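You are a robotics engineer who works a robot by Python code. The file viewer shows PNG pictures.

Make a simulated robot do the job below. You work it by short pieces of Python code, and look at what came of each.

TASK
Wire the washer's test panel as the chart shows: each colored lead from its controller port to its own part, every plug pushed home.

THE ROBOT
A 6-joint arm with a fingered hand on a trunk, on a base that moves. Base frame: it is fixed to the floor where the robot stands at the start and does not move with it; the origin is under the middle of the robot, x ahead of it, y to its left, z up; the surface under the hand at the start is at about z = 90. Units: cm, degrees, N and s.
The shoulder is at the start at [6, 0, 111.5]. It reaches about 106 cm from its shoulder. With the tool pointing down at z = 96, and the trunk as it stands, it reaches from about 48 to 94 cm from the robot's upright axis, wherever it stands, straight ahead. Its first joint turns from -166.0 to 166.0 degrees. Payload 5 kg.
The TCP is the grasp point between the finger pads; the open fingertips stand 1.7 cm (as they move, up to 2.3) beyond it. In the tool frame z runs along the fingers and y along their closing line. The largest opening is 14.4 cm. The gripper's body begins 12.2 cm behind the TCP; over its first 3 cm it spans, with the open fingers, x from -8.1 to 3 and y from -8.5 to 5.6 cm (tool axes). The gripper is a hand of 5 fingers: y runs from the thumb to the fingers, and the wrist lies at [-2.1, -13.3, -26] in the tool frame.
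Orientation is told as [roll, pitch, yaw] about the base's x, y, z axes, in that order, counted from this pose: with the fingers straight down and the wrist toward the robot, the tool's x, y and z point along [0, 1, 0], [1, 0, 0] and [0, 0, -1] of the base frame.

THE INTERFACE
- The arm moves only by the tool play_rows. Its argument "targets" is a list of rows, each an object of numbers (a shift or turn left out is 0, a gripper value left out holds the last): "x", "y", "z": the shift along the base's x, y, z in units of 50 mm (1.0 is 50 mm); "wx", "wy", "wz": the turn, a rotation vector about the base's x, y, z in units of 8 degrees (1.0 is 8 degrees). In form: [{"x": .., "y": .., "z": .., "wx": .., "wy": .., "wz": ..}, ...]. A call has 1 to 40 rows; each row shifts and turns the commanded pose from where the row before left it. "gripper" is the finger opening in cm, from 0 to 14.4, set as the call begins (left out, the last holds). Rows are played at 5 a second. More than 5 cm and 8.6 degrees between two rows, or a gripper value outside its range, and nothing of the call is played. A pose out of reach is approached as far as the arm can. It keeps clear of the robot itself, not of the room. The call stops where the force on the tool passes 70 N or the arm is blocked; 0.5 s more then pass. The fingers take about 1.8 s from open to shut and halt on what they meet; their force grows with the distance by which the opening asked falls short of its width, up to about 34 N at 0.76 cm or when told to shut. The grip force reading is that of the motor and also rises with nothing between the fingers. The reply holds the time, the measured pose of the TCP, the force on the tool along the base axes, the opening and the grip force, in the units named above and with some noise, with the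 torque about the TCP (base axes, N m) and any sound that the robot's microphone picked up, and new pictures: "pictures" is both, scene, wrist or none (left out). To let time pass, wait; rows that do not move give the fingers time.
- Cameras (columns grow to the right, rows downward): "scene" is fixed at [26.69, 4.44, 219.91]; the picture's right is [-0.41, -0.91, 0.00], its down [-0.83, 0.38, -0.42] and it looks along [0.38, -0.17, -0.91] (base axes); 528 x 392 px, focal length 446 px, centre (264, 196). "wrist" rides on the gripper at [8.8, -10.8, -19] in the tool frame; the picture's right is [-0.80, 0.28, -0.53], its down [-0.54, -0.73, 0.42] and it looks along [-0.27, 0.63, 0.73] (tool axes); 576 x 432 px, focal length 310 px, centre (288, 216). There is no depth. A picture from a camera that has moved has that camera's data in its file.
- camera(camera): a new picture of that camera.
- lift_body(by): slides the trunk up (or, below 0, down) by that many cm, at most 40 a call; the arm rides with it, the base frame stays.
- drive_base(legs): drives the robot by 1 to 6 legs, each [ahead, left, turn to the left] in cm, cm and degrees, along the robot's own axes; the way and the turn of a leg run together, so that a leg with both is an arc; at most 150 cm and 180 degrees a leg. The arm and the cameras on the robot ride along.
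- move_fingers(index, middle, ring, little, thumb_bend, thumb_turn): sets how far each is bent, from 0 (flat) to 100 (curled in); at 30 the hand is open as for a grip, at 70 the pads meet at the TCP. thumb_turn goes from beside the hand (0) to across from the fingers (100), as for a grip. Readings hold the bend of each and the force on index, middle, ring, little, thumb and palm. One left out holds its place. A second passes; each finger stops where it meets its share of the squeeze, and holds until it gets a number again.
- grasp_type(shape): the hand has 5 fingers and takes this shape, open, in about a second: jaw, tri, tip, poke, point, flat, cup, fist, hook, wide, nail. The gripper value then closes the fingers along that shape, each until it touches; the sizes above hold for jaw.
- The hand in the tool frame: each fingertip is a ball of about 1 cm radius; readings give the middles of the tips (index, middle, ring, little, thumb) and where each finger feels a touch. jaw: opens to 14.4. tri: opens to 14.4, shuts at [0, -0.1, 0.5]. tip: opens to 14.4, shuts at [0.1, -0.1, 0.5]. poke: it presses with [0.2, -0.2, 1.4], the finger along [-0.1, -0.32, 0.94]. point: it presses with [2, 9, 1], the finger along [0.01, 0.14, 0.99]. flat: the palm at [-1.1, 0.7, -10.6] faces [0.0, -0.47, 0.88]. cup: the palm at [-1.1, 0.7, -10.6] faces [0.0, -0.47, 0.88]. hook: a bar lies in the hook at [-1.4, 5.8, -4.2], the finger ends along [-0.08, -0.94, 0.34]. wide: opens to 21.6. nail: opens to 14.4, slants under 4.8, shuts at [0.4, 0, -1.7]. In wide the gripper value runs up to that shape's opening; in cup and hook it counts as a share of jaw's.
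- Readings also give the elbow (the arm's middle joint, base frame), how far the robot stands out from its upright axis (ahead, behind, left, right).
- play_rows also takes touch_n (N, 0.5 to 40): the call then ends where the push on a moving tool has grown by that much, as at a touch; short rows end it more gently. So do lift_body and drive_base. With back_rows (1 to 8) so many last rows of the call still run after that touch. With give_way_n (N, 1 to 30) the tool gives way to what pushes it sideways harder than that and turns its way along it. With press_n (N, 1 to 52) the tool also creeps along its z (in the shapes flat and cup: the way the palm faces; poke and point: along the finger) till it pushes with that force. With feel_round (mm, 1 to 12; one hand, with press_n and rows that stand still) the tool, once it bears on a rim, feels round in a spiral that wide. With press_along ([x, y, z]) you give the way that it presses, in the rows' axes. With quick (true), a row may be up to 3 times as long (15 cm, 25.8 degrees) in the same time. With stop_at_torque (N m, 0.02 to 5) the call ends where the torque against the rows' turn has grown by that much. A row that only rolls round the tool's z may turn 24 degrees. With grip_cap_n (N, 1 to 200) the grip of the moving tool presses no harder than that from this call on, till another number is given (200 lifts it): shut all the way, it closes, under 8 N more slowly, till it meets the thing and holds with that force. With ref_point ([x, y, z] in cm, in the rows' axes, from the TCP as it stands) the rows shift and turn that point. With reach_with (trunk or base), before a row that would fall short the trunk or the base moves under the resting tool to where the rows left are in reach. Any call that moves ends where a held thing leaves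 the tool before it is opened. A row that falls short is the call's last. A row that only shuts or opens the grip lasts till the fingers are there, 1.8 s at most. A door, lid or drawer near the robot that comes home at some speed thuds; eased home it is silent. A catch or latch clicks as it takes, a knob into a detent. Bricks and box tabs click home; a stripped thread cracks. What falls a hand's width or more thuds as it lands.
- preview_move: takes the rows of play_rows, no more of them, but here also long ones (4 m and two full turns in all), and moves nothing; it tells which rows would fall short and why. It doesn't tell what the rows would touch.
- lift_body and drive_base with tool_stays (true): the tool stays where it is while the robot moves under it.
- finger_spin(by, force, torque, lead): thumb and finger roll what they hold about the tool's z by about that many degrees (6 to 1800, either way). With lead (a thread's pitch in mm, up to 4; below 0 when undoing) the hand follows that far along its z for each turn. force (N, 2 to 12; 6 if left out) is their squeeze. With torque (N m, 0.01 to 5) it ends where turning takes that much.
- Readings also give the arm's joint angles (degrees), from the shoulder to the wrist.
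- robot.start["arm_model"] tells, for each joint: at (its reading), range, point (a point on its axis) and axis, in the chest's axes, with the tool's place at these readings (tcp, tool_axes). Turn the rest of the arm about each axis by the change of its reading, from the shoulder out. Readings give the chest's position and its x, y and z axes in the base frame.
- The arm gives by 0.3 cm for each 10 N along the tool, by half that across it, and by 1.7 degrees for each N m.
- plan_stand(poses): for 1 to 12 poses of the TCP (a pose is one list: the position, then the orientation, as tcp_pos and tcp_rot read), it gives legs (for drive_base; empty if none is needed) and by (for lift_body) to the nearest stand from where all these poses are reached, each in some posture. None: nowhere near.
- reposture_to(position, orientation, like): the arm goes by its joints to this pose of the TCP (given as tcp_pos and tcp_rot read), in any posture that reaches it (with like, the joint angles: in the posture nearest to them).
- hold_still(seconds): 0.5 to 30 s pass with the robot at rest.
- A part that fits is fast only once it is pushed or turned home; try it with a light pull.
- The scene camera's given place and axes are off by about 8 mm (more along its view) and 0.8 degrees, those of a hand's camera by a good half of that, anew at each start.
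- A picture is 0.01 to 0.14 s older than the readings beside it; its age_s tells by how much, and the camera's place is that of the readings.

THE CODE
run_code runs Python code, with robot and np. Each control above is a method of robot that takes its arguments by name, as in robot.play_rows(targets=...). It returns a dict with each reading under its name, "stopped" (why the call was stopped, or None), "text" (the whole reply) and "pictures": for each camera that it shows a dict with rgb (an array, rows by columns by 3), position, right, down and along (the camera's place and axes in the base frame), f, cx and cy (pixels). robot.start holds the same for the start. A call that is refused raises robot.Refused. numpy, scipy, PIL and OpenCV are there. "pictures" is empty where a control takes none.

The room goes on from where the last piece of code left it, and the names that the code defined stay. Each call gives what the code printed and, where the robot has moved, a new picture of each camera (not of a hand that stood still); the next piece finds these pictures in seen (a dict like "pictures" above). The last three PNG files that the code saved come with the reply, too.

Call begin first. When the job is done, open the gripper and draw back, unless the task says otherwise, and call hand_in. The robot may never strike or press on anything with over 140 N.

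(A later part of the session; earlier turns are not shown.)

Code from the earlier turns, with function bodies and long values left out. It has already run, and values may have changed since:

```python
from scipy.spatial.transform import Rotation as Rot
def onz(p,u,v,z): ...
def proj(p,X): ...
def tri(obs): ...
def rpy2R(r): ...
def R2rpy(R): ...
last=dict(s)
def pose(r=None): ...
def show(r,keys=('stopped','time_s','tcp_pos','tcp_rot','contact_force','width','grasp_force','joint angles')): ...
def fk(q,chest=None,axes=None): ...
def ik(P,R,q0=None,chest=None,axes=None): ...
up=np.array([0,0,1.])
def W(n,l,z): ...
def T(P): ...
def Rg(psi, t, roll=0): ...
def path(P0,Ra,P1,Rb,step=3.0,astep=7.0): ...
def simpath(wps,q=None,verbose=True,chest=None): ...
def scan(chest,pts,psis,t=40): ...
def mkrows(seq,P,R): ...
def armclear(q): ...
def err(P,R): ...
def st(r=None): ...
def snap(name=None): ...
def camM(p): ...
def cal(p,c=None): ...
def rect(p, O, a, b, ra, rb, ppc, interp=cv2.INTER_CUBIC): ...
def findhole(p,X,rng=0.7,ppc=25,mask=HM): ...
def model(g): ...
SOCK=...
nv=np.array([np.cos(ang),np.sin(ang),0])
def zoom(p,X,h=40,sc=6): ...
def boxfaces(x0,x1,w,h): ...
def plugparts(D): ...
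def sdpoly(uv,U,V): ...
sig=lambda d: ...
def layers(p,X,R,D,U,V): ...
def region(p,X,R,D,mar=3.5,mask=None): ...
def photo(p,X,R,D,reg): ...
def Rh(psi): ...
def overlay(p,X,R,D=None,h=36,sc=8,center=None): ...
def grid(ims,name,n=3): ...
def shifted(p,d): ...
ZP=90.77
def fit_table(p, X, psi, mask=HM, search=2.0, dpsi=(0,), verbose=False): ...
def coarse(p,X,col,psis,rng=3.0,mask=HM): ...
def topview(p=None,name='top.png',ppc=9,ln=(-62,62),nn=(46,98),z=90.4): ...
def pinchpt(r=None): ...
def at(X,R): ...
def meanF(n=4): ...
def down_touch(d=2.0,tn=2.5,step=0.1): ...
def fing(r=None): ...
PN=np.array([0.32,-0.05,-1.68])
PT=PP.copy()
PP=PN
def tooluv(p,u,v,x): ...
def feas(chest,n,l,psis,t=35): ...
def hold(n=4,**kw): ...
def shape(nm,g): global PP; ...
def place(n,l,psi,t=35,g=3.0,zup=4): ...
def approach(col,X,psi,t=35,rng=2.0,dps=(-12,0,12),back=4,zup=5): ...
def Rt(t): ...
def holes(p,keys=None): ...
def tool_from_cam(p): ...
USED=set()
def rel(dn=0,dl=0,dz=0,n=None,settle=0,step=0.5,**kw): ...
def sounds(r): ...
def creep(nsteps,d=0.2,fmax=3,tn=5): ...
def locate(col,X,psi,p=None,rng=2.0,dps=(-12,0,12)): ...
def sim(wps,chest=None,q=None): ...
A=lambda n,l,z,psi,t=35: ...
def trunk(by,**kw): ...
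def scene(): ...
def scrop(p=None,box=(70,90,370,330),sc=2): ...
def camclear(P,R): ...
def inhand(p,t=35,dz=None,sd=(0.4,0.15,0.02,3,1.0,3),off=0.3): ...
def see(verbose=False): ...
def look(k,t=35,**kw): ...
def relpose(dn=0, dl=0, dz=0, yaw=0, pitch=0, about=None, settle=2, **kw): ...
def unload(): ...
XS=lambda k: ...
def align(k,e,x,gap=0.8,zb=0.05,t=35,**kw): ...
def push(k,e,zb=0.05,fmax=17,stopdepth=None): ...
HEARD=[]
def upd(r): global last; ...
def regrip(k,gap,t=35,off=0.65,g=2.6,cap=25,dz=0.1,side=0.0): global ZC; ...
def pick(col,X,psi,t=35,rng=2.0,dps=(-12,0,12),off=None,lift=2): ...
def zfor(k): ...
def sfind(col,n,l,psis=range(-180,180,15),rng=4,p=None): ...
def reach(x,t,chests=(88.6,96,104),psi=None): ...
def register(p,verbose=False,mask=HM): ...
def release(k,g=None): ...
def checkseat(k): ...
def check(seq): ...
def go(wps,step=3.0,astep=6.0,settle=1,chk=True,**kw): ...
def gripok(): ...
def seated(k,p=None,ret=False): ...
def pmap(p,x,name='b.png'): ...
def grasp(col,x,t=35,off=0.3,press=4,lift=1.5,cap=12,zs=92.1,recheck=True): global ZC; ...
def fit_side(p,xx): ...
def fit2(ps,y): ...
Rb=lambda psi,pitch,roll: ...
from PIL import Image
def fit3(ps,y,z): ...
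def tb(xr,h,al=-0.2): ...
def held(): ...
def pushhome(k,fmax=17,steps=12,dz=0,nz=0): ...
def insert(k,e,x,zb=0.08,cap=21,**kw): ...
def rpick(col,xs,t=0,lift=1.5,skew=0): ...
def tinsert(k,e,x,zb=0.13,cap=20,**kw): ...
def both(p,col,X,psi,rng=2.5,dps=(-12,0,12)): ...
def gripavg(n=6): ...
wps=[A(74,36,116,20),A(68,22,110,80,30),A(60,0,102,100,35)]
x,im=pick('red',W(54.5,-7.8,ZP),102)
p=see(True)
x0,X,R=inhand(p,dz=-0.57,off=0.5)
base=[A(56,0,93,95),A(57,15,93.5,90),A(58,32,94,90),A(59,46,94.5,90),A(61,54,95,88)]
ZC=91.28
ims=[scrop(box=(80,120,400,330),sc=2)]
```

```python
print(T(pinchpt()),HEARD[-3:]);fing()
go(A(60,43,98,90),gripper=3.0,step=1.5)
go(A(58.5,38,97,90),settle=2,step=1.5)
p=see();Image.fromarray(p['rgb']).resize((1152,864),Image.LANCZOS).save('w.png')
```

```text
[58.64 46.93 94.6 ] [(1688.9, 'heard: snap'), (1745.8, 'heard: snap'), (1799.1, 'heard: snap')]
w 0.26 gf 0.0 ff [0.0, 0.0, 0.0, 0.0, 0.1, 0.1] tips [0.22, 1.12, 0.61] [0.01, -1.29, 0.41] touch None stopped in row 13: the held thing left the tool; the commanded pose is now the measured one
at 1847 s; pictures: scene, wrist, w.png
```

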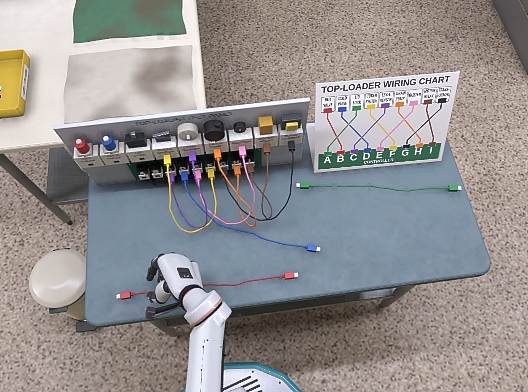

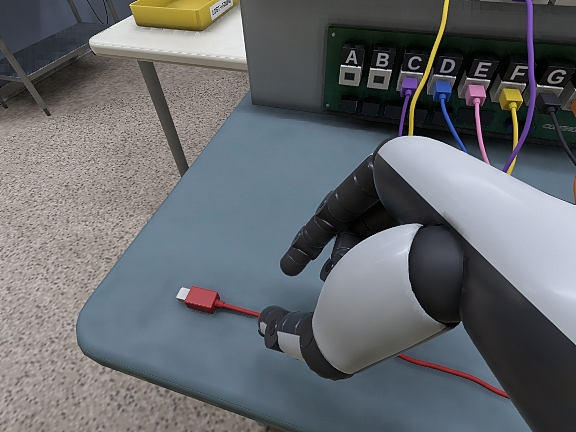

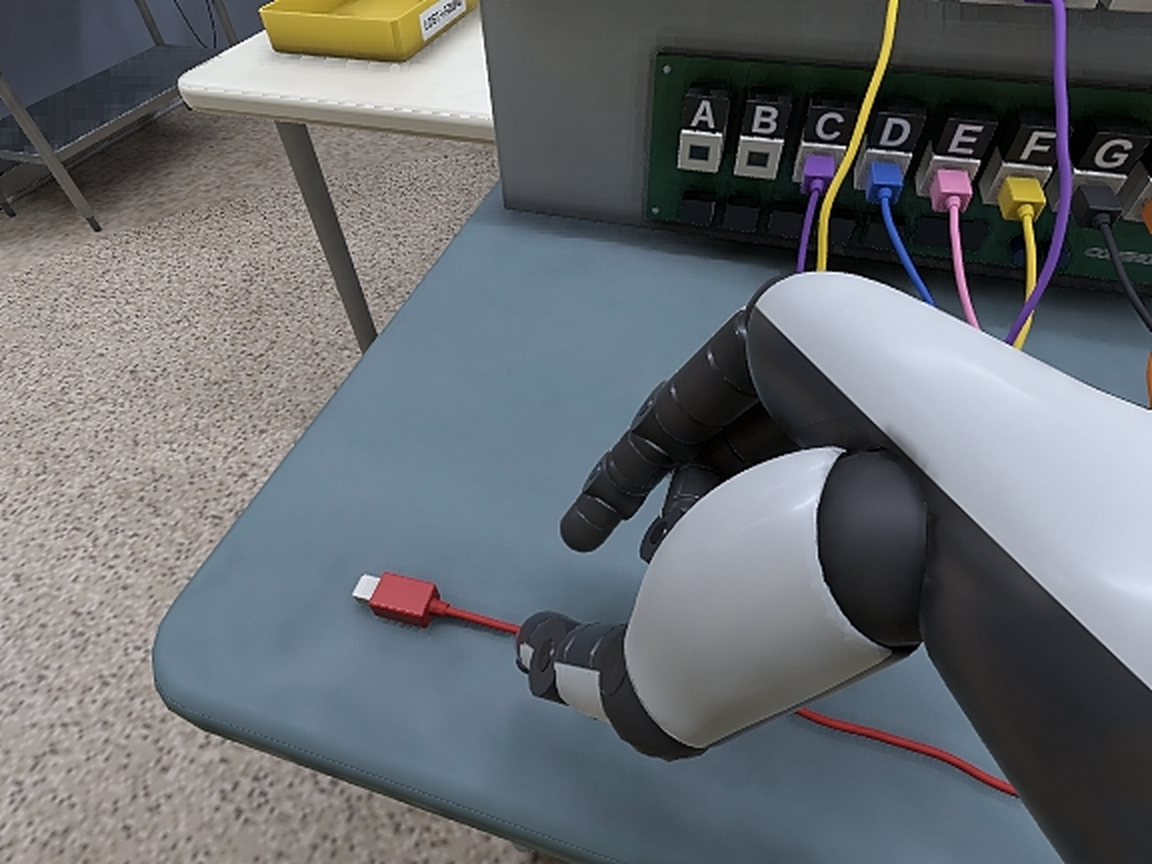

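```python
def zavg(n=5,**kw):
    z=[]
    for i in range(n): hold(1,**kw);z.append(pinchpt()[2])
    return np.mean(z)
def tpick(col,X,psi,t=35,off=0.55,deep=16,lift=0.8,rng=2.0):
    hold(3,gripper=3.0)
    x,im=approach(col,X,psi,t,rng=rng)
    p0=grasp(col,x,t,cap=12,press=5,lift=0.01,off=off)
    z0=zavg();a=inhand(see(),t,dz=-0.58,off=off,sd=(0.4,0.02,0.02,3,1,3))[0]
    r=hold(8,press_n=deep,press_along=[0,0,-1]);print('pressed',T(r['mean force']));fing();z1=zavg()
    rel(0,0,lift+deep*0.025,step=.2,settle=2);fing()
    p=see();b,X_,R_=inhand(p,t,dz=-0.55,off=off,sd=(0.4,0.02,0.3,3,1,3))
    print('z',round(z0,2),'->',round(z1,2),'inhand',a,b)
    return [im,overlay(p,X_,R_,h=40,sc=5)]
X=onz(p,201,299,91.0);print(T(X))
ims=tpick('red',W(*T(X)[:2],ZP),92);grid(ims,'a.png')
```

```text
[58.46 46.58 91.  ]
red at [58.5  46.45 92.35] rms 0.59 score 428
recheck [-0.06  0.01] 0.4 0.67 422
touch z 91.35 closed z 91.23 w 1.63
w 1.63 gf 12.0 ff [9.9, 0.0, 0.0, 0.0, 13.8, 0.1] tips [0.14, 1.52, 0.59] [0.13, -1.86, 0.4] touch [[0.17, 0.87, 0.55], None, None, None, [-0.02, -1.25, 0.69]] None
pressed [-2.27 -1.57 15.08]
w 1.64 gf 12.0 ff [11.9, 0.0, 0.0, 0.0, 21.8, 0.0] tips [0.14, 1.52, 0.59] [0.23, -1.92, 0.31] touch [[0.1, 0.91, 0.61], None, None, None, [-0.21, -1.56, 1.01]] None
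w 1.51 gf 5.6 ff [3.8, 0.0, 0.0, 0.0, 3.8, 0.0] tips [0.15, 1.69, 0.57] [-0.18, -1.97, 0.42] touch [[0.07, 0.72, 0.59], None, None, None, [-0.01, -0.99, 0.5]] None
z 91.23 -> 91.28 inhand [ 0.46  0.   -0.57  1.28 -0.39  1.4 ] [ 0.33  0.02 -0.6  -1.69  0.1   6.39]
at 1869 s; pictures: scene, wrist, a.png
```

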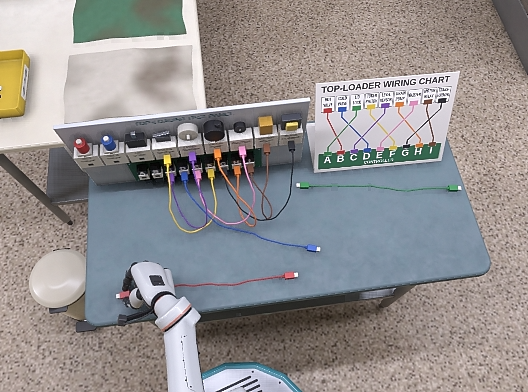

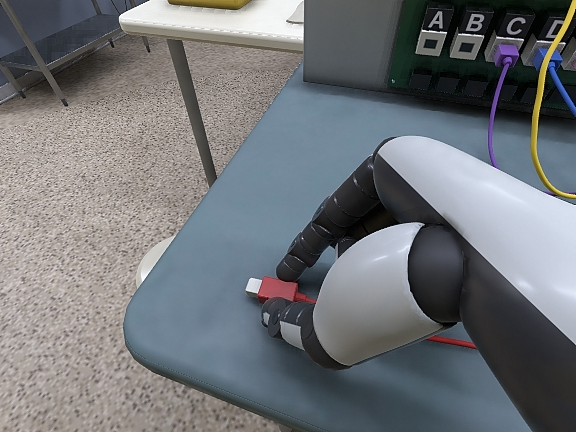

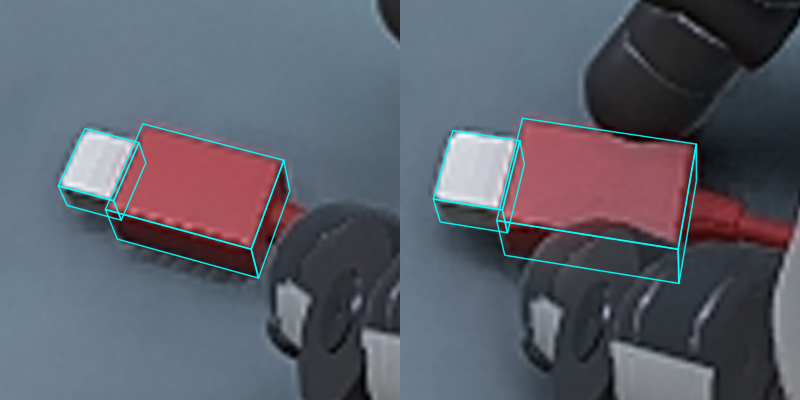

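```python
go([A(59.5,54,92.1,90),A(64,54,92.1,78),A(70,50,92.1,62)],step=1.0,astep=3);print(held())
place(70,50,62)
hold(3,gripper=1.7)
for roll in (0,3,6,9):
    R=Rg(62,35,roll)
    go(at(W(77,46,94),R),step=2);go(at(W(77,46,92),R),step=1,touch_n=5)
    down_touch(1.4,3);hold(5,press_n=5,press_along=[0,0,-1]);z=zavg();print('roll',roll,'z',round(z,2),last['finger forces'],last['touch'])
    rel(0,0,2,step=1)
hold(3,gripper=3.0)
```

```text
True
placed at [70.01 49.91 91.28] True
roll 0 z 91.35 [0.0, 0.1, 0.0, 0.1, 7.3, 0.0] [None, None, None, None, [-0.84, -2.15, 1.66]]
roll 3 z 91.5 [5.3, 0.1, 0.0, 0.0, 0.0, 0.1] [[-0.71, 1.93, 1.62], None, None, None, None]
roll 6 z 91.48 [5.9, 0.0, 0.0, 0.0, 0.0, 0.0] [[-0.7, 1.88, 1.49], None, None, None, None]
roll 9 z 91.53 [4.5, 0.0, 0.1, 0.1, 0.0, 0.0] [[-0.71, 1.92, 1.61], None, None, None, None]
at 1920 s; pictures: scene, wrist
```

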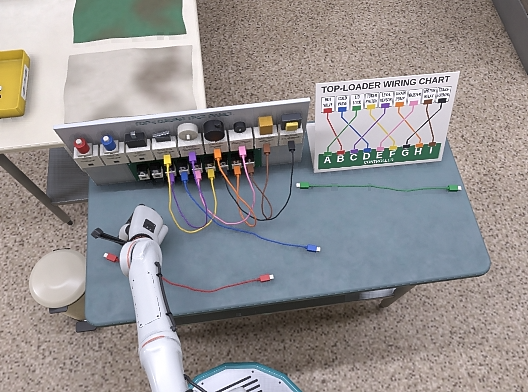

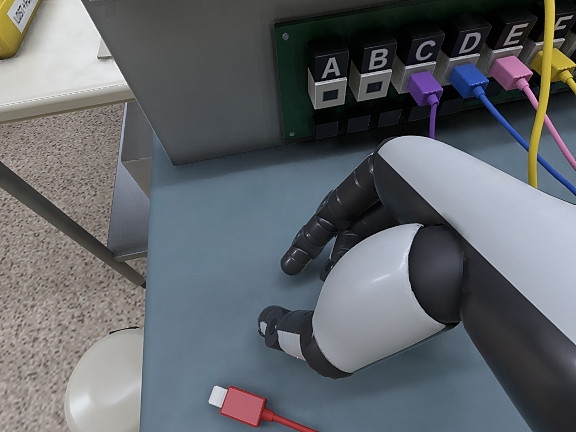

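```python
x,im=pick('red',W(70.2,50.3,ZP),64,lift=1.0)
print(gripok())
p=see(True);x0,X,R=inhand(p,dz=-0.57,off=0.5);print(x0)
ims=[im,overlay(p,X,R,h=40,sc=5)]
if ZC<91.4 and abs(x0[5])<5.5 and held():
    ZC=91.28
    wps=[A(75,47,93.5,35),A(80,41,96,10),A(82,39,zfor('B'),3)]
    sim(wps)
    go(wps,step=1.2,astep=4);print(held(),gripok())
    go([A(84,36.5,zfor('B'),0),A(85,34.6,zfor('B'),0)],step=0.8,settle=2,touch_n=5)
    p,x,e,im=look('B',off=0.45);fing();st();ims.append(im[25:425,25:425])
grid(ims,'a.png')
```

```text
red at [70.25 50.46 61.26] rms 0.53 score 520
recheck [-0.03 -0.11] 0.3 0.61 419
touch z 91.42 closed z 91.41 w 1.52
w 1.51 gf 12.3 ff [10.2, 0.0, 0.0, 0.0, 10.3, 0.0] tips [0.13, 1.66, 0.49] [0.01, -1.76, 0.44] touch [[0.0, 1.05, 0.49], None, None, None, [0.04, -0.82, 0.5]] None
on table [ 0.49 -0.19 -0.63  0.07 -0.39 -0.58]
(True, array([0.  , 0.06]))
reg 2 [0.03 0.   0.04]
[ 0.41 -0.14 -0.56 -0.33 -0.3   1.44]
at 1934 s; pictures: scene, wrist, a.png
```

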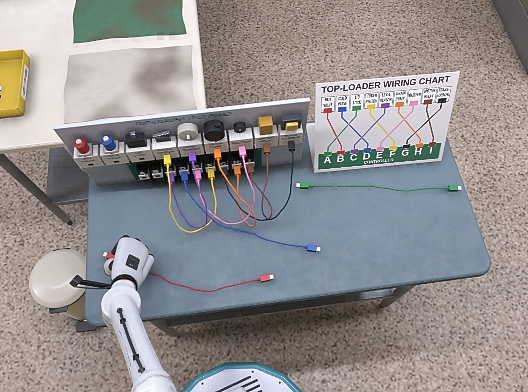

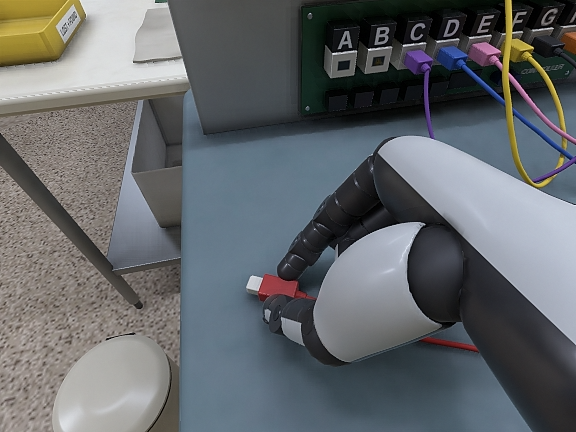

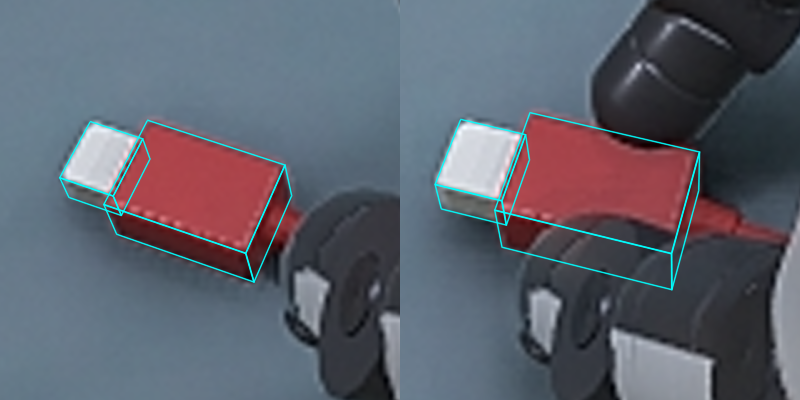

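```python
ZC=91.29
wps=[A(75,47,93,35),A(80,41,95,10),A(82,39,zfor('B'),3)]
sim(wps)
go(wps,step=1.2,astep=4);print(held(),gripok())
go([A(84,36.5,zfor('B'),0),A(85,34.7,zfor('B'),0)],step=0.8,settle=2,touch_n=5)
p,x,e,im=look('B',off=0.45);fing();st();Image.fromarray(im).save('a.png')
```

```text
[75. 47. 93.] q [-17.   6. 116. -76.  47. 132.] err 0.0 m5 22 jump 4
[80. 41. 95.] q [-15.  17. 100. -76.  72. 131.] err 0.0 m5 51 jump 4
[82.   39.   99.08] q [-14.  20.  90. -76.  82. 124.] err 0.0 m5 75 jump 3
True (True, array([-0.05,  0.04]))
reg 3 [ 0.02 -0.03  0.06]
inhand [ 0.42 -0.16 -0.6  -1.11 -0.62  2.05] | nose-sock [-3.6   0.04  0.17] | axis [2.53 0.84] | cam-read [ 0.07 -0.    0.06] | ff 10.2 10.0
w 1.5 gf 12.2 ff [10.2, 0.0, 0.0, 0.0, 10.0, 0.0] tips [0.13, 1.66, 0.49] [0.01, -1.76, 0.44] touch [[0.11, 1.04, 0.48], None, None, None, [0.01, -0.81, 0.48]] None
t 1941.1 TCP [84.56 34.61 99.58] F [ 0.07 -0.19 -0.19] w 1.5 gf 12.2 q [ -9.  22.  87. -76.  81. 123.] stop None
at 1941 s; pictures: scene, wrist, a.png
```

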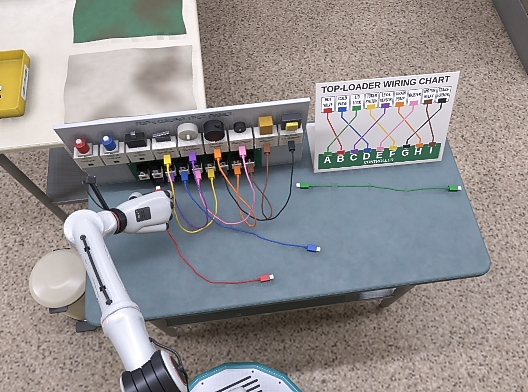

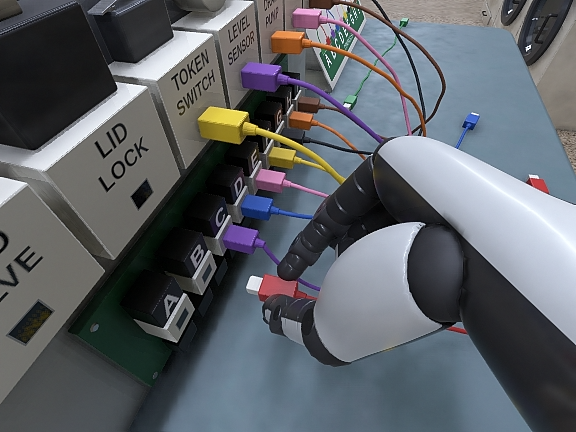

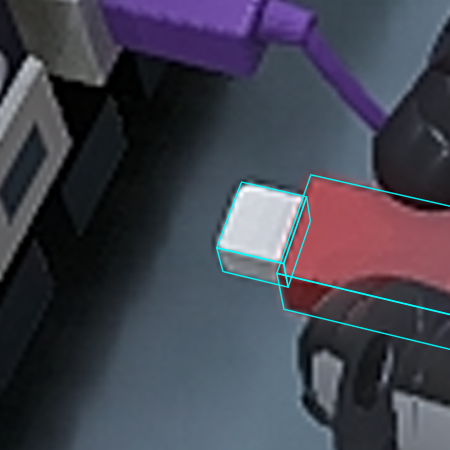

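```python
YOFF=-0.18
def release(k,g=None):
    low=isinstance(k,str)
    g=g or (2.3 if PP is PN else (2.15 if low else 2.6))
    unload()
    if low and PP is PT: rel(0,0.25+YOFF,0,n=3,settle=3,gripper=g)
    else: rel(0,0,0.1,n=3,settle=3,gripper=g)
    if max(last['finger forces'])>1: fing()
    r=rel(-0.4,0.05,1.8,step=.5,touch_n=5)
    if r['stopped']: print('release',r['stopped'])
    rel(-2.5,1.5 if low else 0.8,3,step=1.2);USED.add(k)
out=tinsert('B',e,x,zb=0.15,off=0.42);print(out)
```

```text
reg 4 [-0.03  0.02  0.09]
inhand [ 0.42 -0.15 -0.6  -1.22 -0.86  1.77] | nose-sock [-0.83  0.01  0.22] | axis [-0.16  1.19] | cam-read [ 0.04 -0.02  0.08] | ff 10.2 10.1
-0.1:0.4/0.2/0.1 | 0.1:-0.2/-0.2/-0.1 | 0.3:1.9/0.3/0.7 | 0.5:4.4/-0.1/0.6 | 0.7:5.5/-0.1/1.4
-> partial snap False [89.09 34.69 99.2 ]
w 1.5 gf 11.9 ff [11.1, 0.0, 0.1, 0.0, 10.5, 0.1] tips [0.13, 1.66, 0.49] [-0.26, -1.7, 0.33] touch [[0.03, 1.02, 0.5], None, None, None, [-0.19, -0.76, 0.46]] None
reg 3 [-0.07  0.13  0.02]
inhand [ 0.38 -0.16 -0.59 -1.62 -1.29  5.93] | nose-sock [0.47 0.16 0.26] | axis [3.88 1.54] | cam-read [0.01 0.1  0.06] | ff 11.0 10.6
  step [-6.9  -0.12  1.66] None
reg 3 [-0.01  0.04  0.15]
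inhand [ 0.27 -0.13 -0.58 -1.65 -1.46  5.86] | nose-sock [0.53 0.13 0.25] | axis [3.82 1.71] | cam-read [-0.1  -0.04 -0.01] | ff 10.7 11.1
0.2:10.2/-0.8/1.9 z0.77 | 0.4:12.2/-0.7/2.3 z0.85 | 0.6:14.2/-0.6/3.5 z0.79 | 0.8:15.8/-1.6/4.2 z0.94 | 1.0:15.3/-0.7/4.2 z1.02 | 1.2:16.3/0.1/5.1 z1.09 | 1.4:16.0/0.5/6.6 z1.07 | 1.6:14.0/0.4/9.8 z1.30
-> lost snap False [-1.09  0.05  1.3 ]
w 1.04 gf 20.1 ff [23.4, 0.0, 0.0, 0.0, 24.9, 0.0] tips [0.12, 1.04, 0.39] [-0.01, -0.69, 0.07] touch [[-0.01, 0.81, 1.05], None, None, None, [-0.59, -0.48, 0.89]] None
lost
at 1958 s; pictures: scene, wrist, a.png
```

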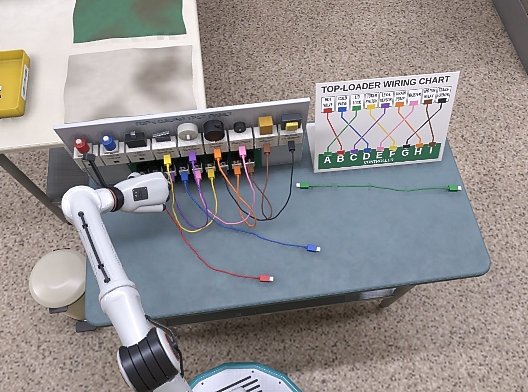

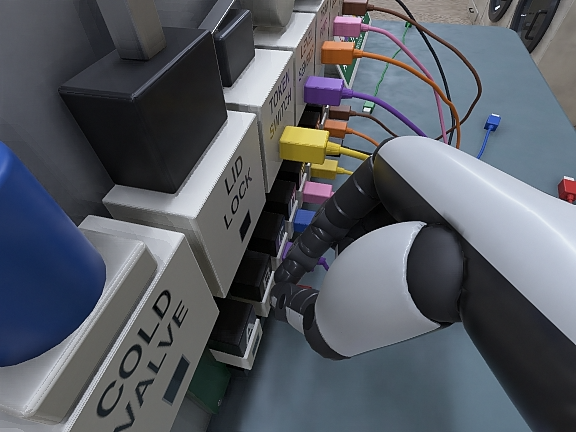

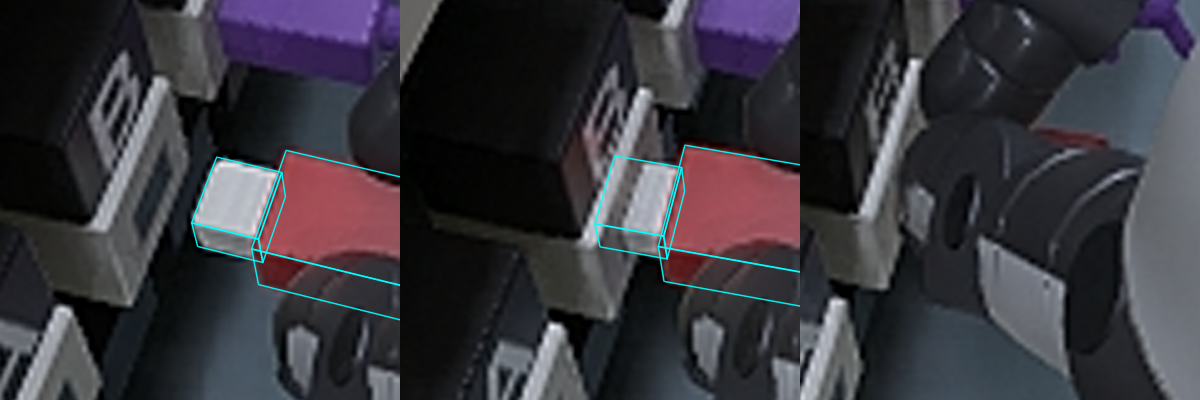

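```python
r=rel(-0.4,0.05,0.25,n=2,settle=4,gripper=2.15);print(T(r['mean force']),T(pinchpt()-SOCK['B']));fing()
r=rel(-0.2,0.05,1.8,step=.5,touch_n=5);print(r['stopped'])
rel(-2.5,1.5,2,step=1.2)
im=checkseat('B');p=see();grid([im,zoom(p,SOCK['B']-nv*1.5,40,5)],'a.png')
```

```text
[-2.53 -0.21  1.68] [-0.88  0.07  0.9 ]
w 2.01 gf 0.0 ff [1.4, 0.0, 0.0, 0.1, 4.3, 0.0] tips [0.12, 2.1, 0.58] [-0.15, -2.11, 0.46] touch [[-0.12, 3.11, 0.69], None, None, None, [0.35, -2.52, 1.62]] None
None
socket B gap 0.44
at 1964 s; pictures: scene, wrist, a.png
```

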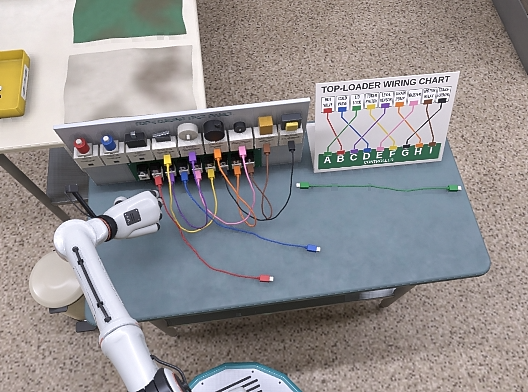

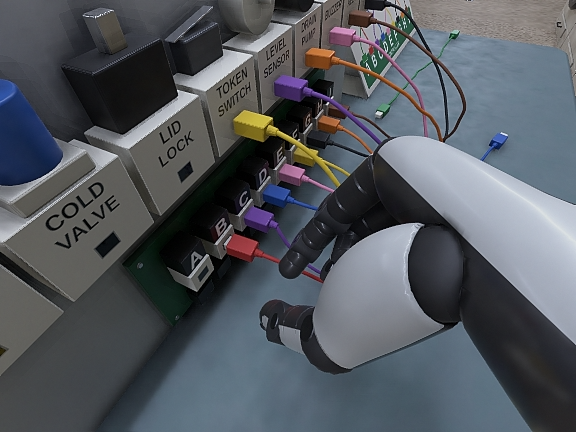

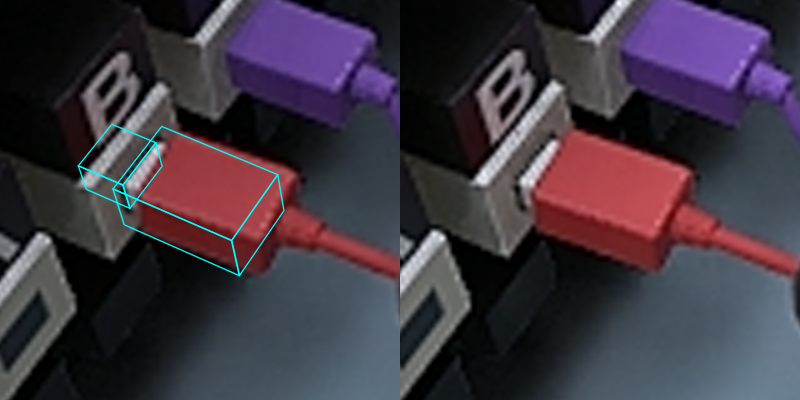

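```python
regrip('B',0.44,cap=32,dz=0.05,side=0.22,g=2.3,off=0.7)
out=pushhome('B',fmax=21,steps=7)
if out=='home':
    YOFF=-0.1;release('B');im=checkseat('B')
else:
    im=zoom(see(),SOCK['B']-nv*1.5,40,5)
Image.fromarray(im).save('a.png')
```

```text
reg 3 [-0.14 -0.06  0.14]
regrip at [-2.57  0.4   0.2 ] [0.55 1.11 3.2 ] None
w 2.48 gf 0.1 ff [4.3, 0.0, 0.0, 0.1, 0.0, 0.0] tips [0.07, 1.97, 0.54] [0.11, -2.24, 0.34] touch [[-0.1, 2.94, 0.2], None, None, None, None] None
closed F [-1.91  1.04  1.89]
w 1.67 gf 31.9 ff [32.6, 0.1, 0.1, 0.0, 29.3, 0.0] tips [0.33, 1.94, 0.49] [0.09, -1.29, 0.33] touch [[0.31, 1.45, 0.42], None, None, None, [0.08, -0.52, 0.4]] None
0.2:4.6/1.1/2.4 z0.05 | 0.4:10.0/0.1/2.6 z0.13 | 0.6:12.4/0.1/2.8 z0.14 | 0.8:16.3/0.6/2.6 z0.12 | 1.0:18.2/1.2/2.6 z0.27 | 1.2:19.2/1.2/3.9 z0.20 | 1.4:22.2/1.5/3.9 z0.24
-> force snap False [-2.02  0.15  0.24]
w 1.67 gf 32.0 ff [30.3, 0.1, 0.0, 0.1, 34.4, 0.0] tips [0.33, 1.94, 0.49] [-0.49, -1.25, 0.22] touch [[0.2, 1.33, 0.56], None, None, None, [-0.37, -0.46, 0.23]] None
at 1978 s; pictures: scene, wrist, a.png
```

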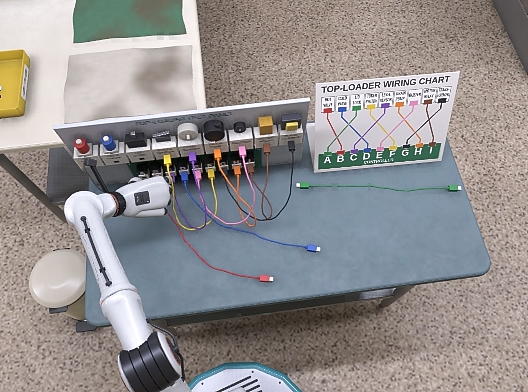

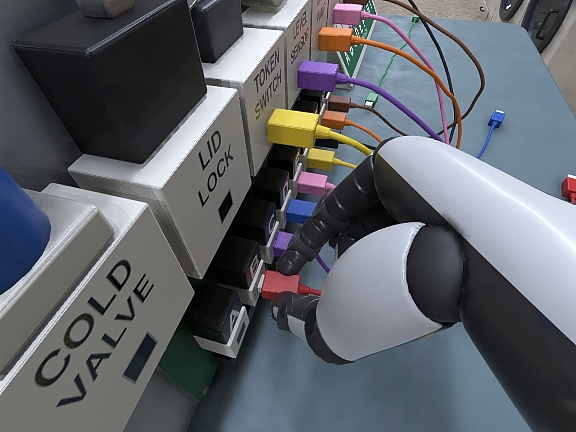

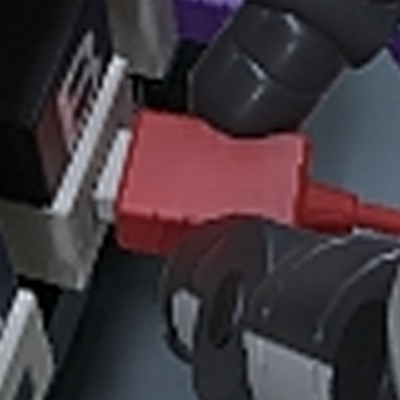

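```python
def Fm():
    return T(last.get('mean force',last['contact_force']))
print('moment',T(last['moment']))
p,x,e,im0=look('B',dz=-0.1,off=0.7,sd=(0.4,0.4,0.02,3,2,6))
rel(-0.6,0,0,settle=4);print(Fm(),T(last['moment']))
for i in range(3):
    F=Fm();rel(0,np.clip((F[1]+1.5)*0.07,-.2,.2),np.clip(F[2]*0.05,-.2,.2),settle=4);print(Fm(),T(last['moment']),T(pinchpt()-SOCK['B']));fing()
p,x,e,im=look('B',dz=-0.1,off=0.7,sd=(0.4,0.4,0.02,3,2,6))
grid([im0,im],'a.png')
```

```text
moment [ 0.12  0.04 -0.26]
reg 3 [ 0.06 -0.07  0.06]
inhand [ 0.42 -0.18 -0.1   6.84 -1.27  9.59] | nose-sock [1.   0.46 0.26] | axis [8.91 1.16] | cam-read [0.06 0.1  0.07] | ff 30.3 34.3
[-10.61   2.01   2.66] [ 0.15  0.05 -0.16]
[-11.24  -0.92   2.2 ] [ 0.07  0.01 -0.16] [-2.1   0.28  0.21]
w 1.66 gf 31.8 ff [31.4, 0.0, 0.0, 0.1, 30.9, 0.0] tips [0.33, 1.94, 0.49] [-0.39, -1.22, 0.33] touch [[0.26, 1.29, 0.47], None, None, None, [-0.23, -0.39, 0.21]] None
[-9.11 -2.36  0.44] [ 0.07  0.01 -0.16] [-2.01  0.26  0.26]
w 1.68 gf 31.7 ff [31.5, 0.0, 0.1, 0.1, 30.0, 0.0] tips [0.33, 1.94, 0.49] [-0.39, -1.22, 0.33] touch [[0.26, 1.36, 0.52], None, None, None, [-0.33, -0.31, 0.39]] None
[-8.42 -1.28  0.2 ] [ 0.11  0.02 -0.16] [-2.02  0.23  0.27]
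w 1.68 gf 31.8 ff [30.9, 0.1, 0.0, 0.0, 30.6, 0.0] tips [0.33, 1.94, 0.49] [-0.39, -1.22, 0.33] touch [[0.36, 1.35, 0.48], None, None, None, [-0.3, -0.43, 0.27]] None
reg 3 [0.04 0.03 0.03]
inhand [ 0.52 -0.24 -0.1   6.24 -1.5  10.35] | nose-sock [0.98 0.49 0.28] | axis [9.88 1.54] | cam-read [-0.05  0.06  0.04] | ff 30.9 30.5
at 1984 s; pictures: scene, wrist, a.png
```

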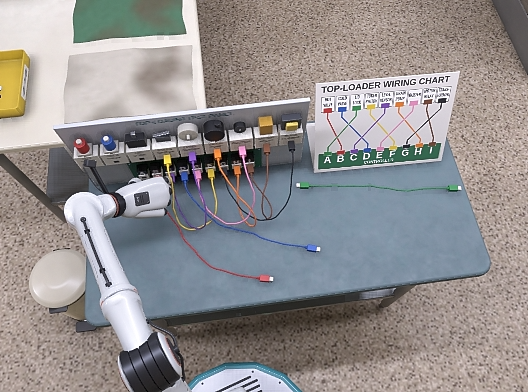

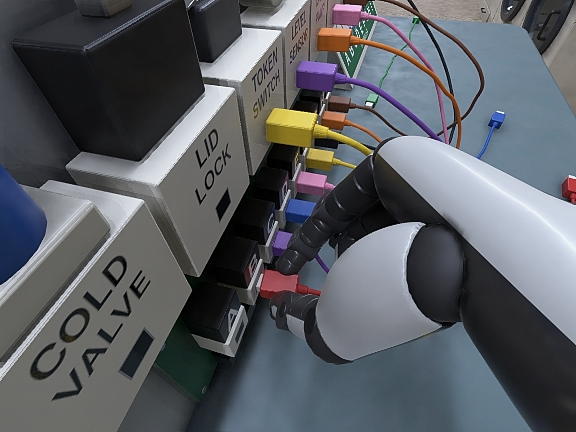

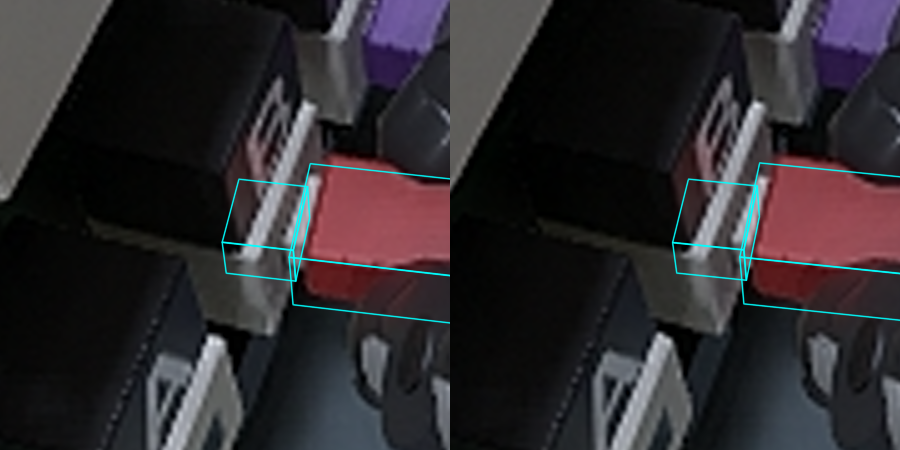

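```python
def twist():
    tc=last['touch'];P,R=pose();c=T(R@(np.array(tc[0])+np.array(tc[4]))/2)/100;c[0]+=0.027
    F=Fm();return T(last['moment'])-np.cross(c,F)
def servo(k,dn,gy=30):
    F=Fm();M=twist();yaw=float(np.clip(M[2]*gy,-3,3))
    r=relpose(dn,np.clip(F[1]*0.04,-.12,.12),np.clip((F[2]-0.3)*0.04,-.12,.12),yaw=yaw,about=pinchpt(),settle=4,touch_n=14)
    print(f'yaw {yaw:.1f}','F',Fm(),'M',twist(),T(pinchpt()-SOCK[k]),sounds(r),r['stopped'] and r['stopped'][:40])
    return r
n0=len(HEARD)
for i in range(4):
    servo('B',0)
    if abs(twist()[2])<0.03: break
fing()
Image.fromarray(zoom(see(),SOCK['B']-nv*1.5,40,5)).save('a.png')
```

```text
yaw -3.0 F [-7.89  0.13  1.03] M [ 0.12  0.03 -0.06] [-1.97  0.26  0.26] [] None
yaw -1.7 F [-7.85  0.23  1.6 ] M [ 0.1   0.06 -0.04] [-2.1   0.24  0.3 ] [] None
yaw -1.1 F [-6.21 -0.17  0.59] M [ 0.13 -0.01 -0.07] [-2.08  0.26  0.34] [] None
yaw -2.0 F [-4.9   0.46 -0.26] M [ 0.13  0.06 -0.03] [-2.   0.3  0.3] [] None
w 1.67 gf 32.0 ff [29.9, 0.0, 0.1, 0.1, 30.7, 0.0] tips [0.31, 1.9, 0.49] [-0.47, -1.17, 0.25] touch [[0.24, 1.34, 0.33], None, None, None, [-0.38, -0.39, 0.31]] None
at 1989 s; pictures: scene, wrist, a.png
```

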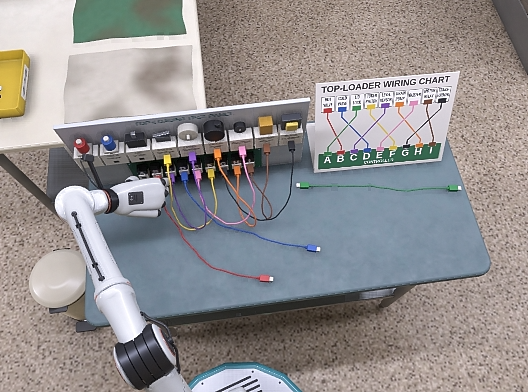

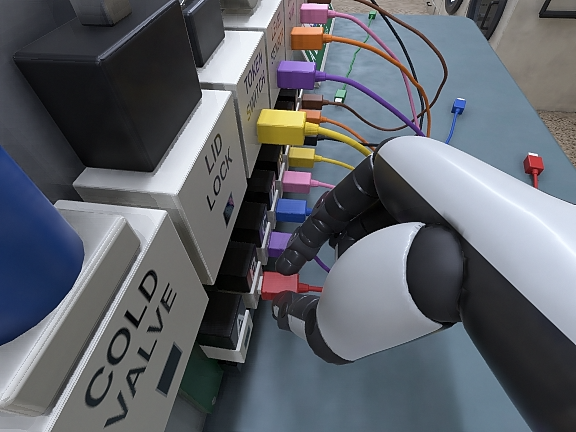

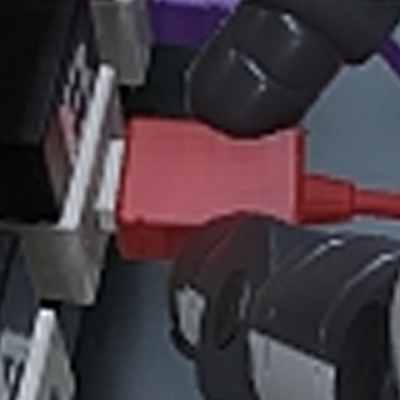

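```python
def servo(k,dn,gy=25,gr=15):
    F=Fm();M=twist();yaw=float(np.clip(M[2]*gy,-2,2));roll=float(np.clip(M[0]*gr,-2,2))
    P,R=pose();c=pinchpt();dR=Rot.from_rotvec(np.radians(yaw)*up+np.radians(roll)*nv).as_matrix()
    P1=c+dR@(P-c)+W(dn,np.clip(F[1]*0.04,-.12,.12),np.clip((F[2]-0.3)*0.04,-.12,.12))
    r=upd(robot.play_rows(targets=mkrows([(P1,dR@R)],P,R)+[{'x':0}]*4,touch_n=14))
    print(f'yaw {yaw:.1f} roll {roll:.1f}','F',Fm(),'M',twist(),T(pinchpt()-SOCK[k]),sounds(r),r['stopped'] and r['stopped'][:40])
    return r
n0=len(HEARD)
for i in range(2): servo('B',0,gy=10)
for i in range(5):
    servo('B',0.2,gy=12,gr=8);sn=any('snap' in z for _,z in HEARD[n0:])
    if (sn and -Fm()[0]>13) or -Fm()[0]>20 or not held(): break
fing();print('snap',sn)
Image.fromarray(zoom(see(),SOCK['B']-nv*1.5,40,5)).save('a.png')
```

```text
yaw -0.5 roll 1.9 F [-4.49 -0.17 -0.19] M [ 0.04 -0.04 -0.02] [-1.99  0.3   0.31] [] None
yaw -0.2 roll 0.6 F [-5.11  0.02  1.53] M [ 0.03  0.01 -0.02] [-2.    0.28  0.28] [] None
yaw -0.2 roll 0.3 F [-9.29  0.02  0.39] M [ 0.08 -0.01  0.  ] [-1.81  0.3   0.28] [] None
yaw 0.0 roll 0.6 F [-11.73   0.67   1.18] M [ 0.06  0.1  -0.05] [-1.76  0.29  0.3 ] [] None
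   [heard: snap at 1995.5]
yaw -0.6 roll 0.5 F [-13.07  -0.2    0.53] M [-0.02  0.02 -0.05] [-1.69  0.34  0.33] ['heard: snap'] None
w 1.67 gf 32.5 ff [30.2, 0.0, 0.0, 0.1, 30.7, 0.0] tips [0.31, 1.9, 0.49] [-0.43, -1.16, 0.17] touch [[0.2, 1.2, 0.55], None, None, None, [-0.4, -0.4, 0.24]] None
snap True
at 1996 s; pictures: scene, wrist, a.png
```

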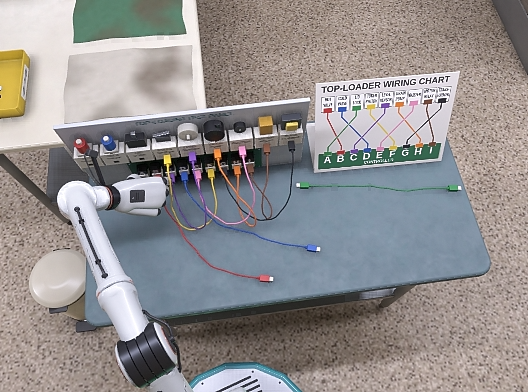

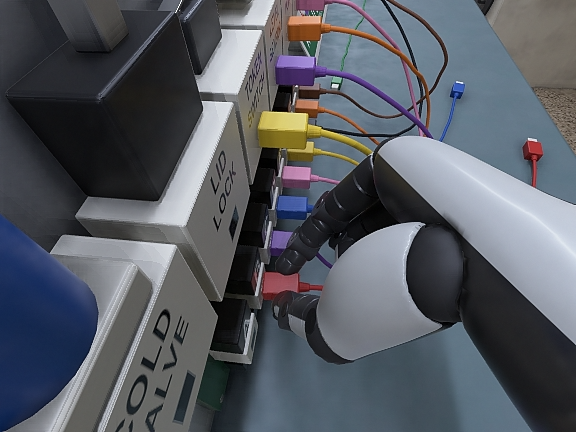

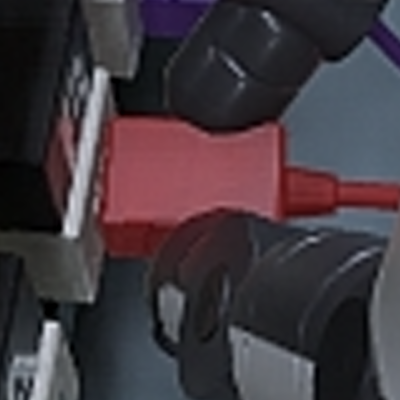

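```python
servo('B',0.15,gy=5,gr=5)
YOFF=-0.42;release('B');im=checkseat('B');YOFF=0
p=see();grid([im,seated('C',p),seated(4,p)],'a.png')
```

```text
yaw -0.2 roll -0.1 F [-16.1    1.1    0.72] M [ 0.01  0.06 -0.06] [-1.68  0.35  0.34] [] None
unloaded [-0.69  2.73 -1.22] [89.66 35.07 98.93]
w 2.0 gf 0.1 ff [1.6, 0.0, 0.0, 0.0, 0.0, 0.0] tips [0.07, 1.96, 0.56] [-0.05, -2.17, 0.37] touch [[0.06, 2.89, 0.26], None, None, None, None] None
socket B gap -0.0
socket C gap 0.16
socket 4 gap 0.08
at 2009 s; pictures: scene, wrist, a.png
```

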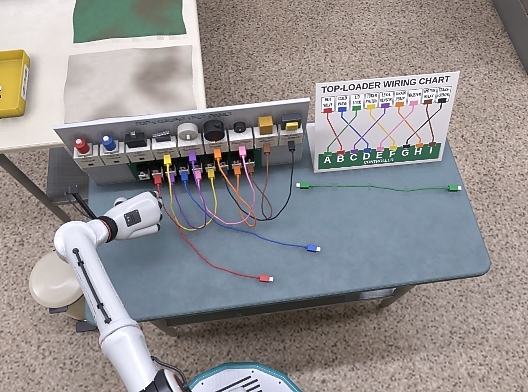

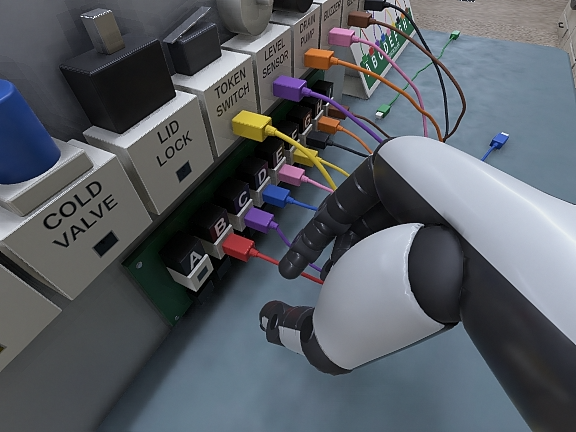

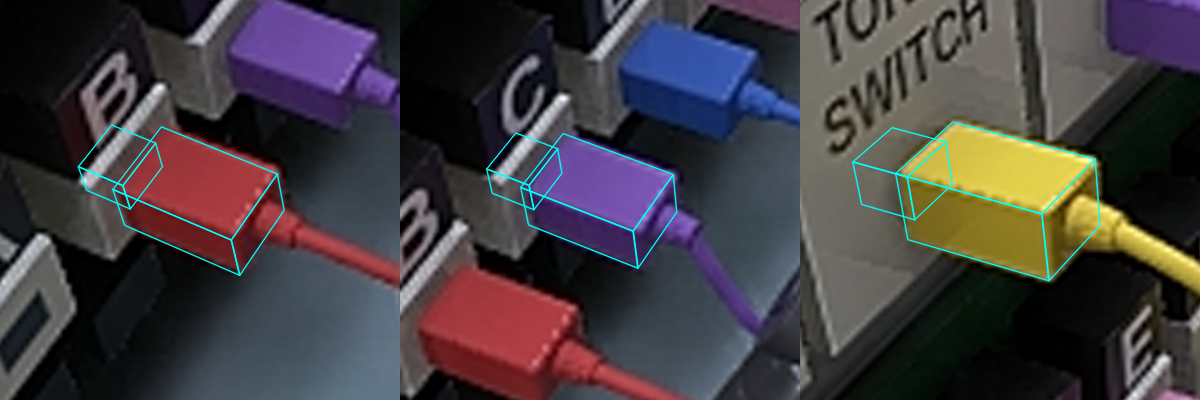

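```python
wps=[A(74,42,106,15),A(68,30,108,55,30),A(66,5,106,70,30),A(72,-15,100,62,35)]
sim(wps+[A(84,-13.5,95.8,62),A(86.1,-10.4,91.3,62),A(72,-11.5,91.3,100)])
go(wps,gripper=3.6)
go(A(82,-14,96,62),step=1.5,settle=2,touch_n=5)
x,rm,sc_,p=locate('green',W(86.1,-9.9,ZP),82);print(x,rm,sc_)
Image.fromarray(overlay(p,W(x[0],x[1],ZP),Rh(x[2]),h=40,sc=5)).save('a.png')
```

```text
[ 74.  42. 106.] q [-19.   3. 101. -74.  80. 116.] err 0.0 m5 76 jump 2
[ 68.  30. 108.] q [ 13. -21. 119. -15.  41.  40.] err 0.0 m5 41 jump 13
[ 66.   5. 106.] q [ 58.  -3. 106.  28.  66. -48.] err 0.0 m5 41 jump 9
[ 72. -15. 100.] q [ 69.  26.  79.  32.  69. -54.] err 0.0 m5 66 jump 3
[ 84.  -13.5  95.8] q [ 60.  40.  64.  32.  62. -43.] err 0.0 m5 62 jump 3
[ 86.1 -10.4  91.3] q [ 57.  41.  69.  37.  55. -44.] err 0.0 m5 55 jump 3
[ 72.  -11.5  91.3] q [ 66.  51.  51.  15. 106. -88.] err 0.0 m5 60 jump 5
[86.2  -9.89 81.47] 0.4935241318194425 511.02722
at 2021 s; pictures: scene, wrist, a.png
```

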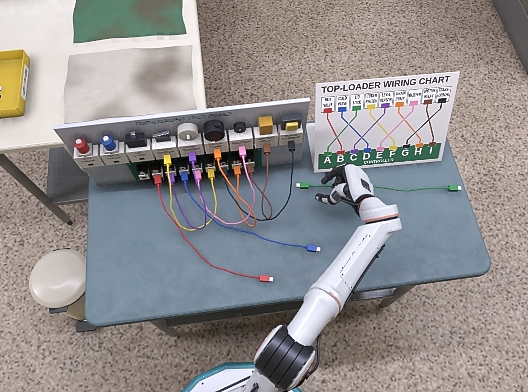

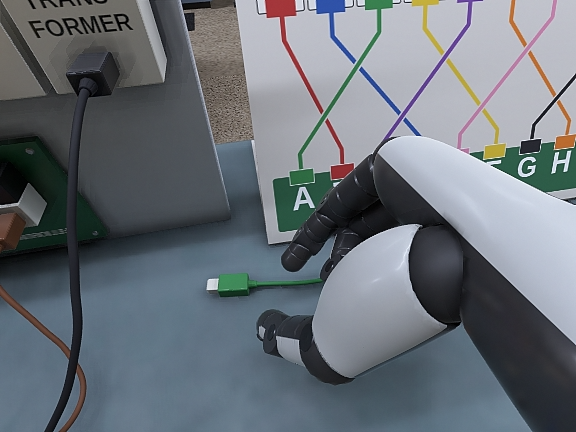

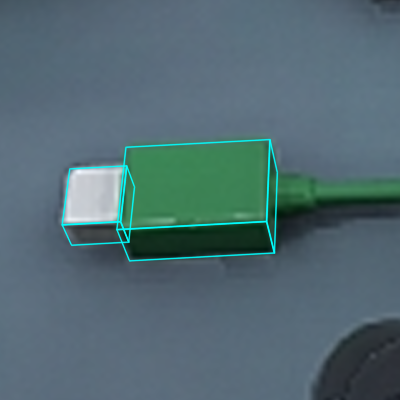

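```python
print('chart corner',T(onz(p,268,244,90.14)))
go([A(85,-10.5,93.5,63),A(86.2,-9.95,93.0,63)],step=0.8,touch_n=3,gripper=3.1)
go(A(86.2,-9.95,92.1,63),step=.4,touch_n=3,settle=2)
down_touch(1.4,3);print('touch z',pinchpt()[2]);fing()
if pinchpt()[2]<91.6:
    hold(8,gripper=0,grip_cap_n=12,press_n=4,press_along=[0,0,-1]);rel(0,0,0.7,step=.35,settle=2);fing();print(held())
    if held():
        go([A(82,-10.3,92.1,72),A(76,-11,92.1,90),A(72.5,-11.5,92.1,98)],step=1.0,astep=3)
        place(72.5,-11.5,98)
        go(A(70,-17,99,98))
        shape('nail',2.9)
        x,im=approach('green',W(72.5,-11.5,ZP),100,35);Image.fromarray(im).save('a.png')
```

```text
chart corner [ 90.75 -13.84  90.14]
touch z 91.42284398299219
w 3.11 gf 0.0 ff [0.0, 0.0, 0.1, 0.1, 2.0, 0.1] tips [-0.01, 2.49, 0.53] [-0.06, -2.55, 0.59] touch [None, None, None, None, [-0.78, -2.93, 1.72]] stopped in row 10: the force on the tool changed by as much as was asked; the commanded pose now lies on the row's line, as far along as the tool got
w 1.55 gf 5.4 ff [5.1, 0.1, 0.0, 0.0, 5.1, 0.0] tips [0.16, 1.77, 0.48] [0.17, -1.78, 0.35] touch [[-0.02, 1.02, 0.46], None, None, None, [0.19, -0.83, 0.57]] None
True
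placed at [ 72.6  -11.48  91.31] True
green at [ 72.67 -11.4  105.55] rms 0.57 score 395
at 2052 s; pictures: scene, wrist, a.png
```

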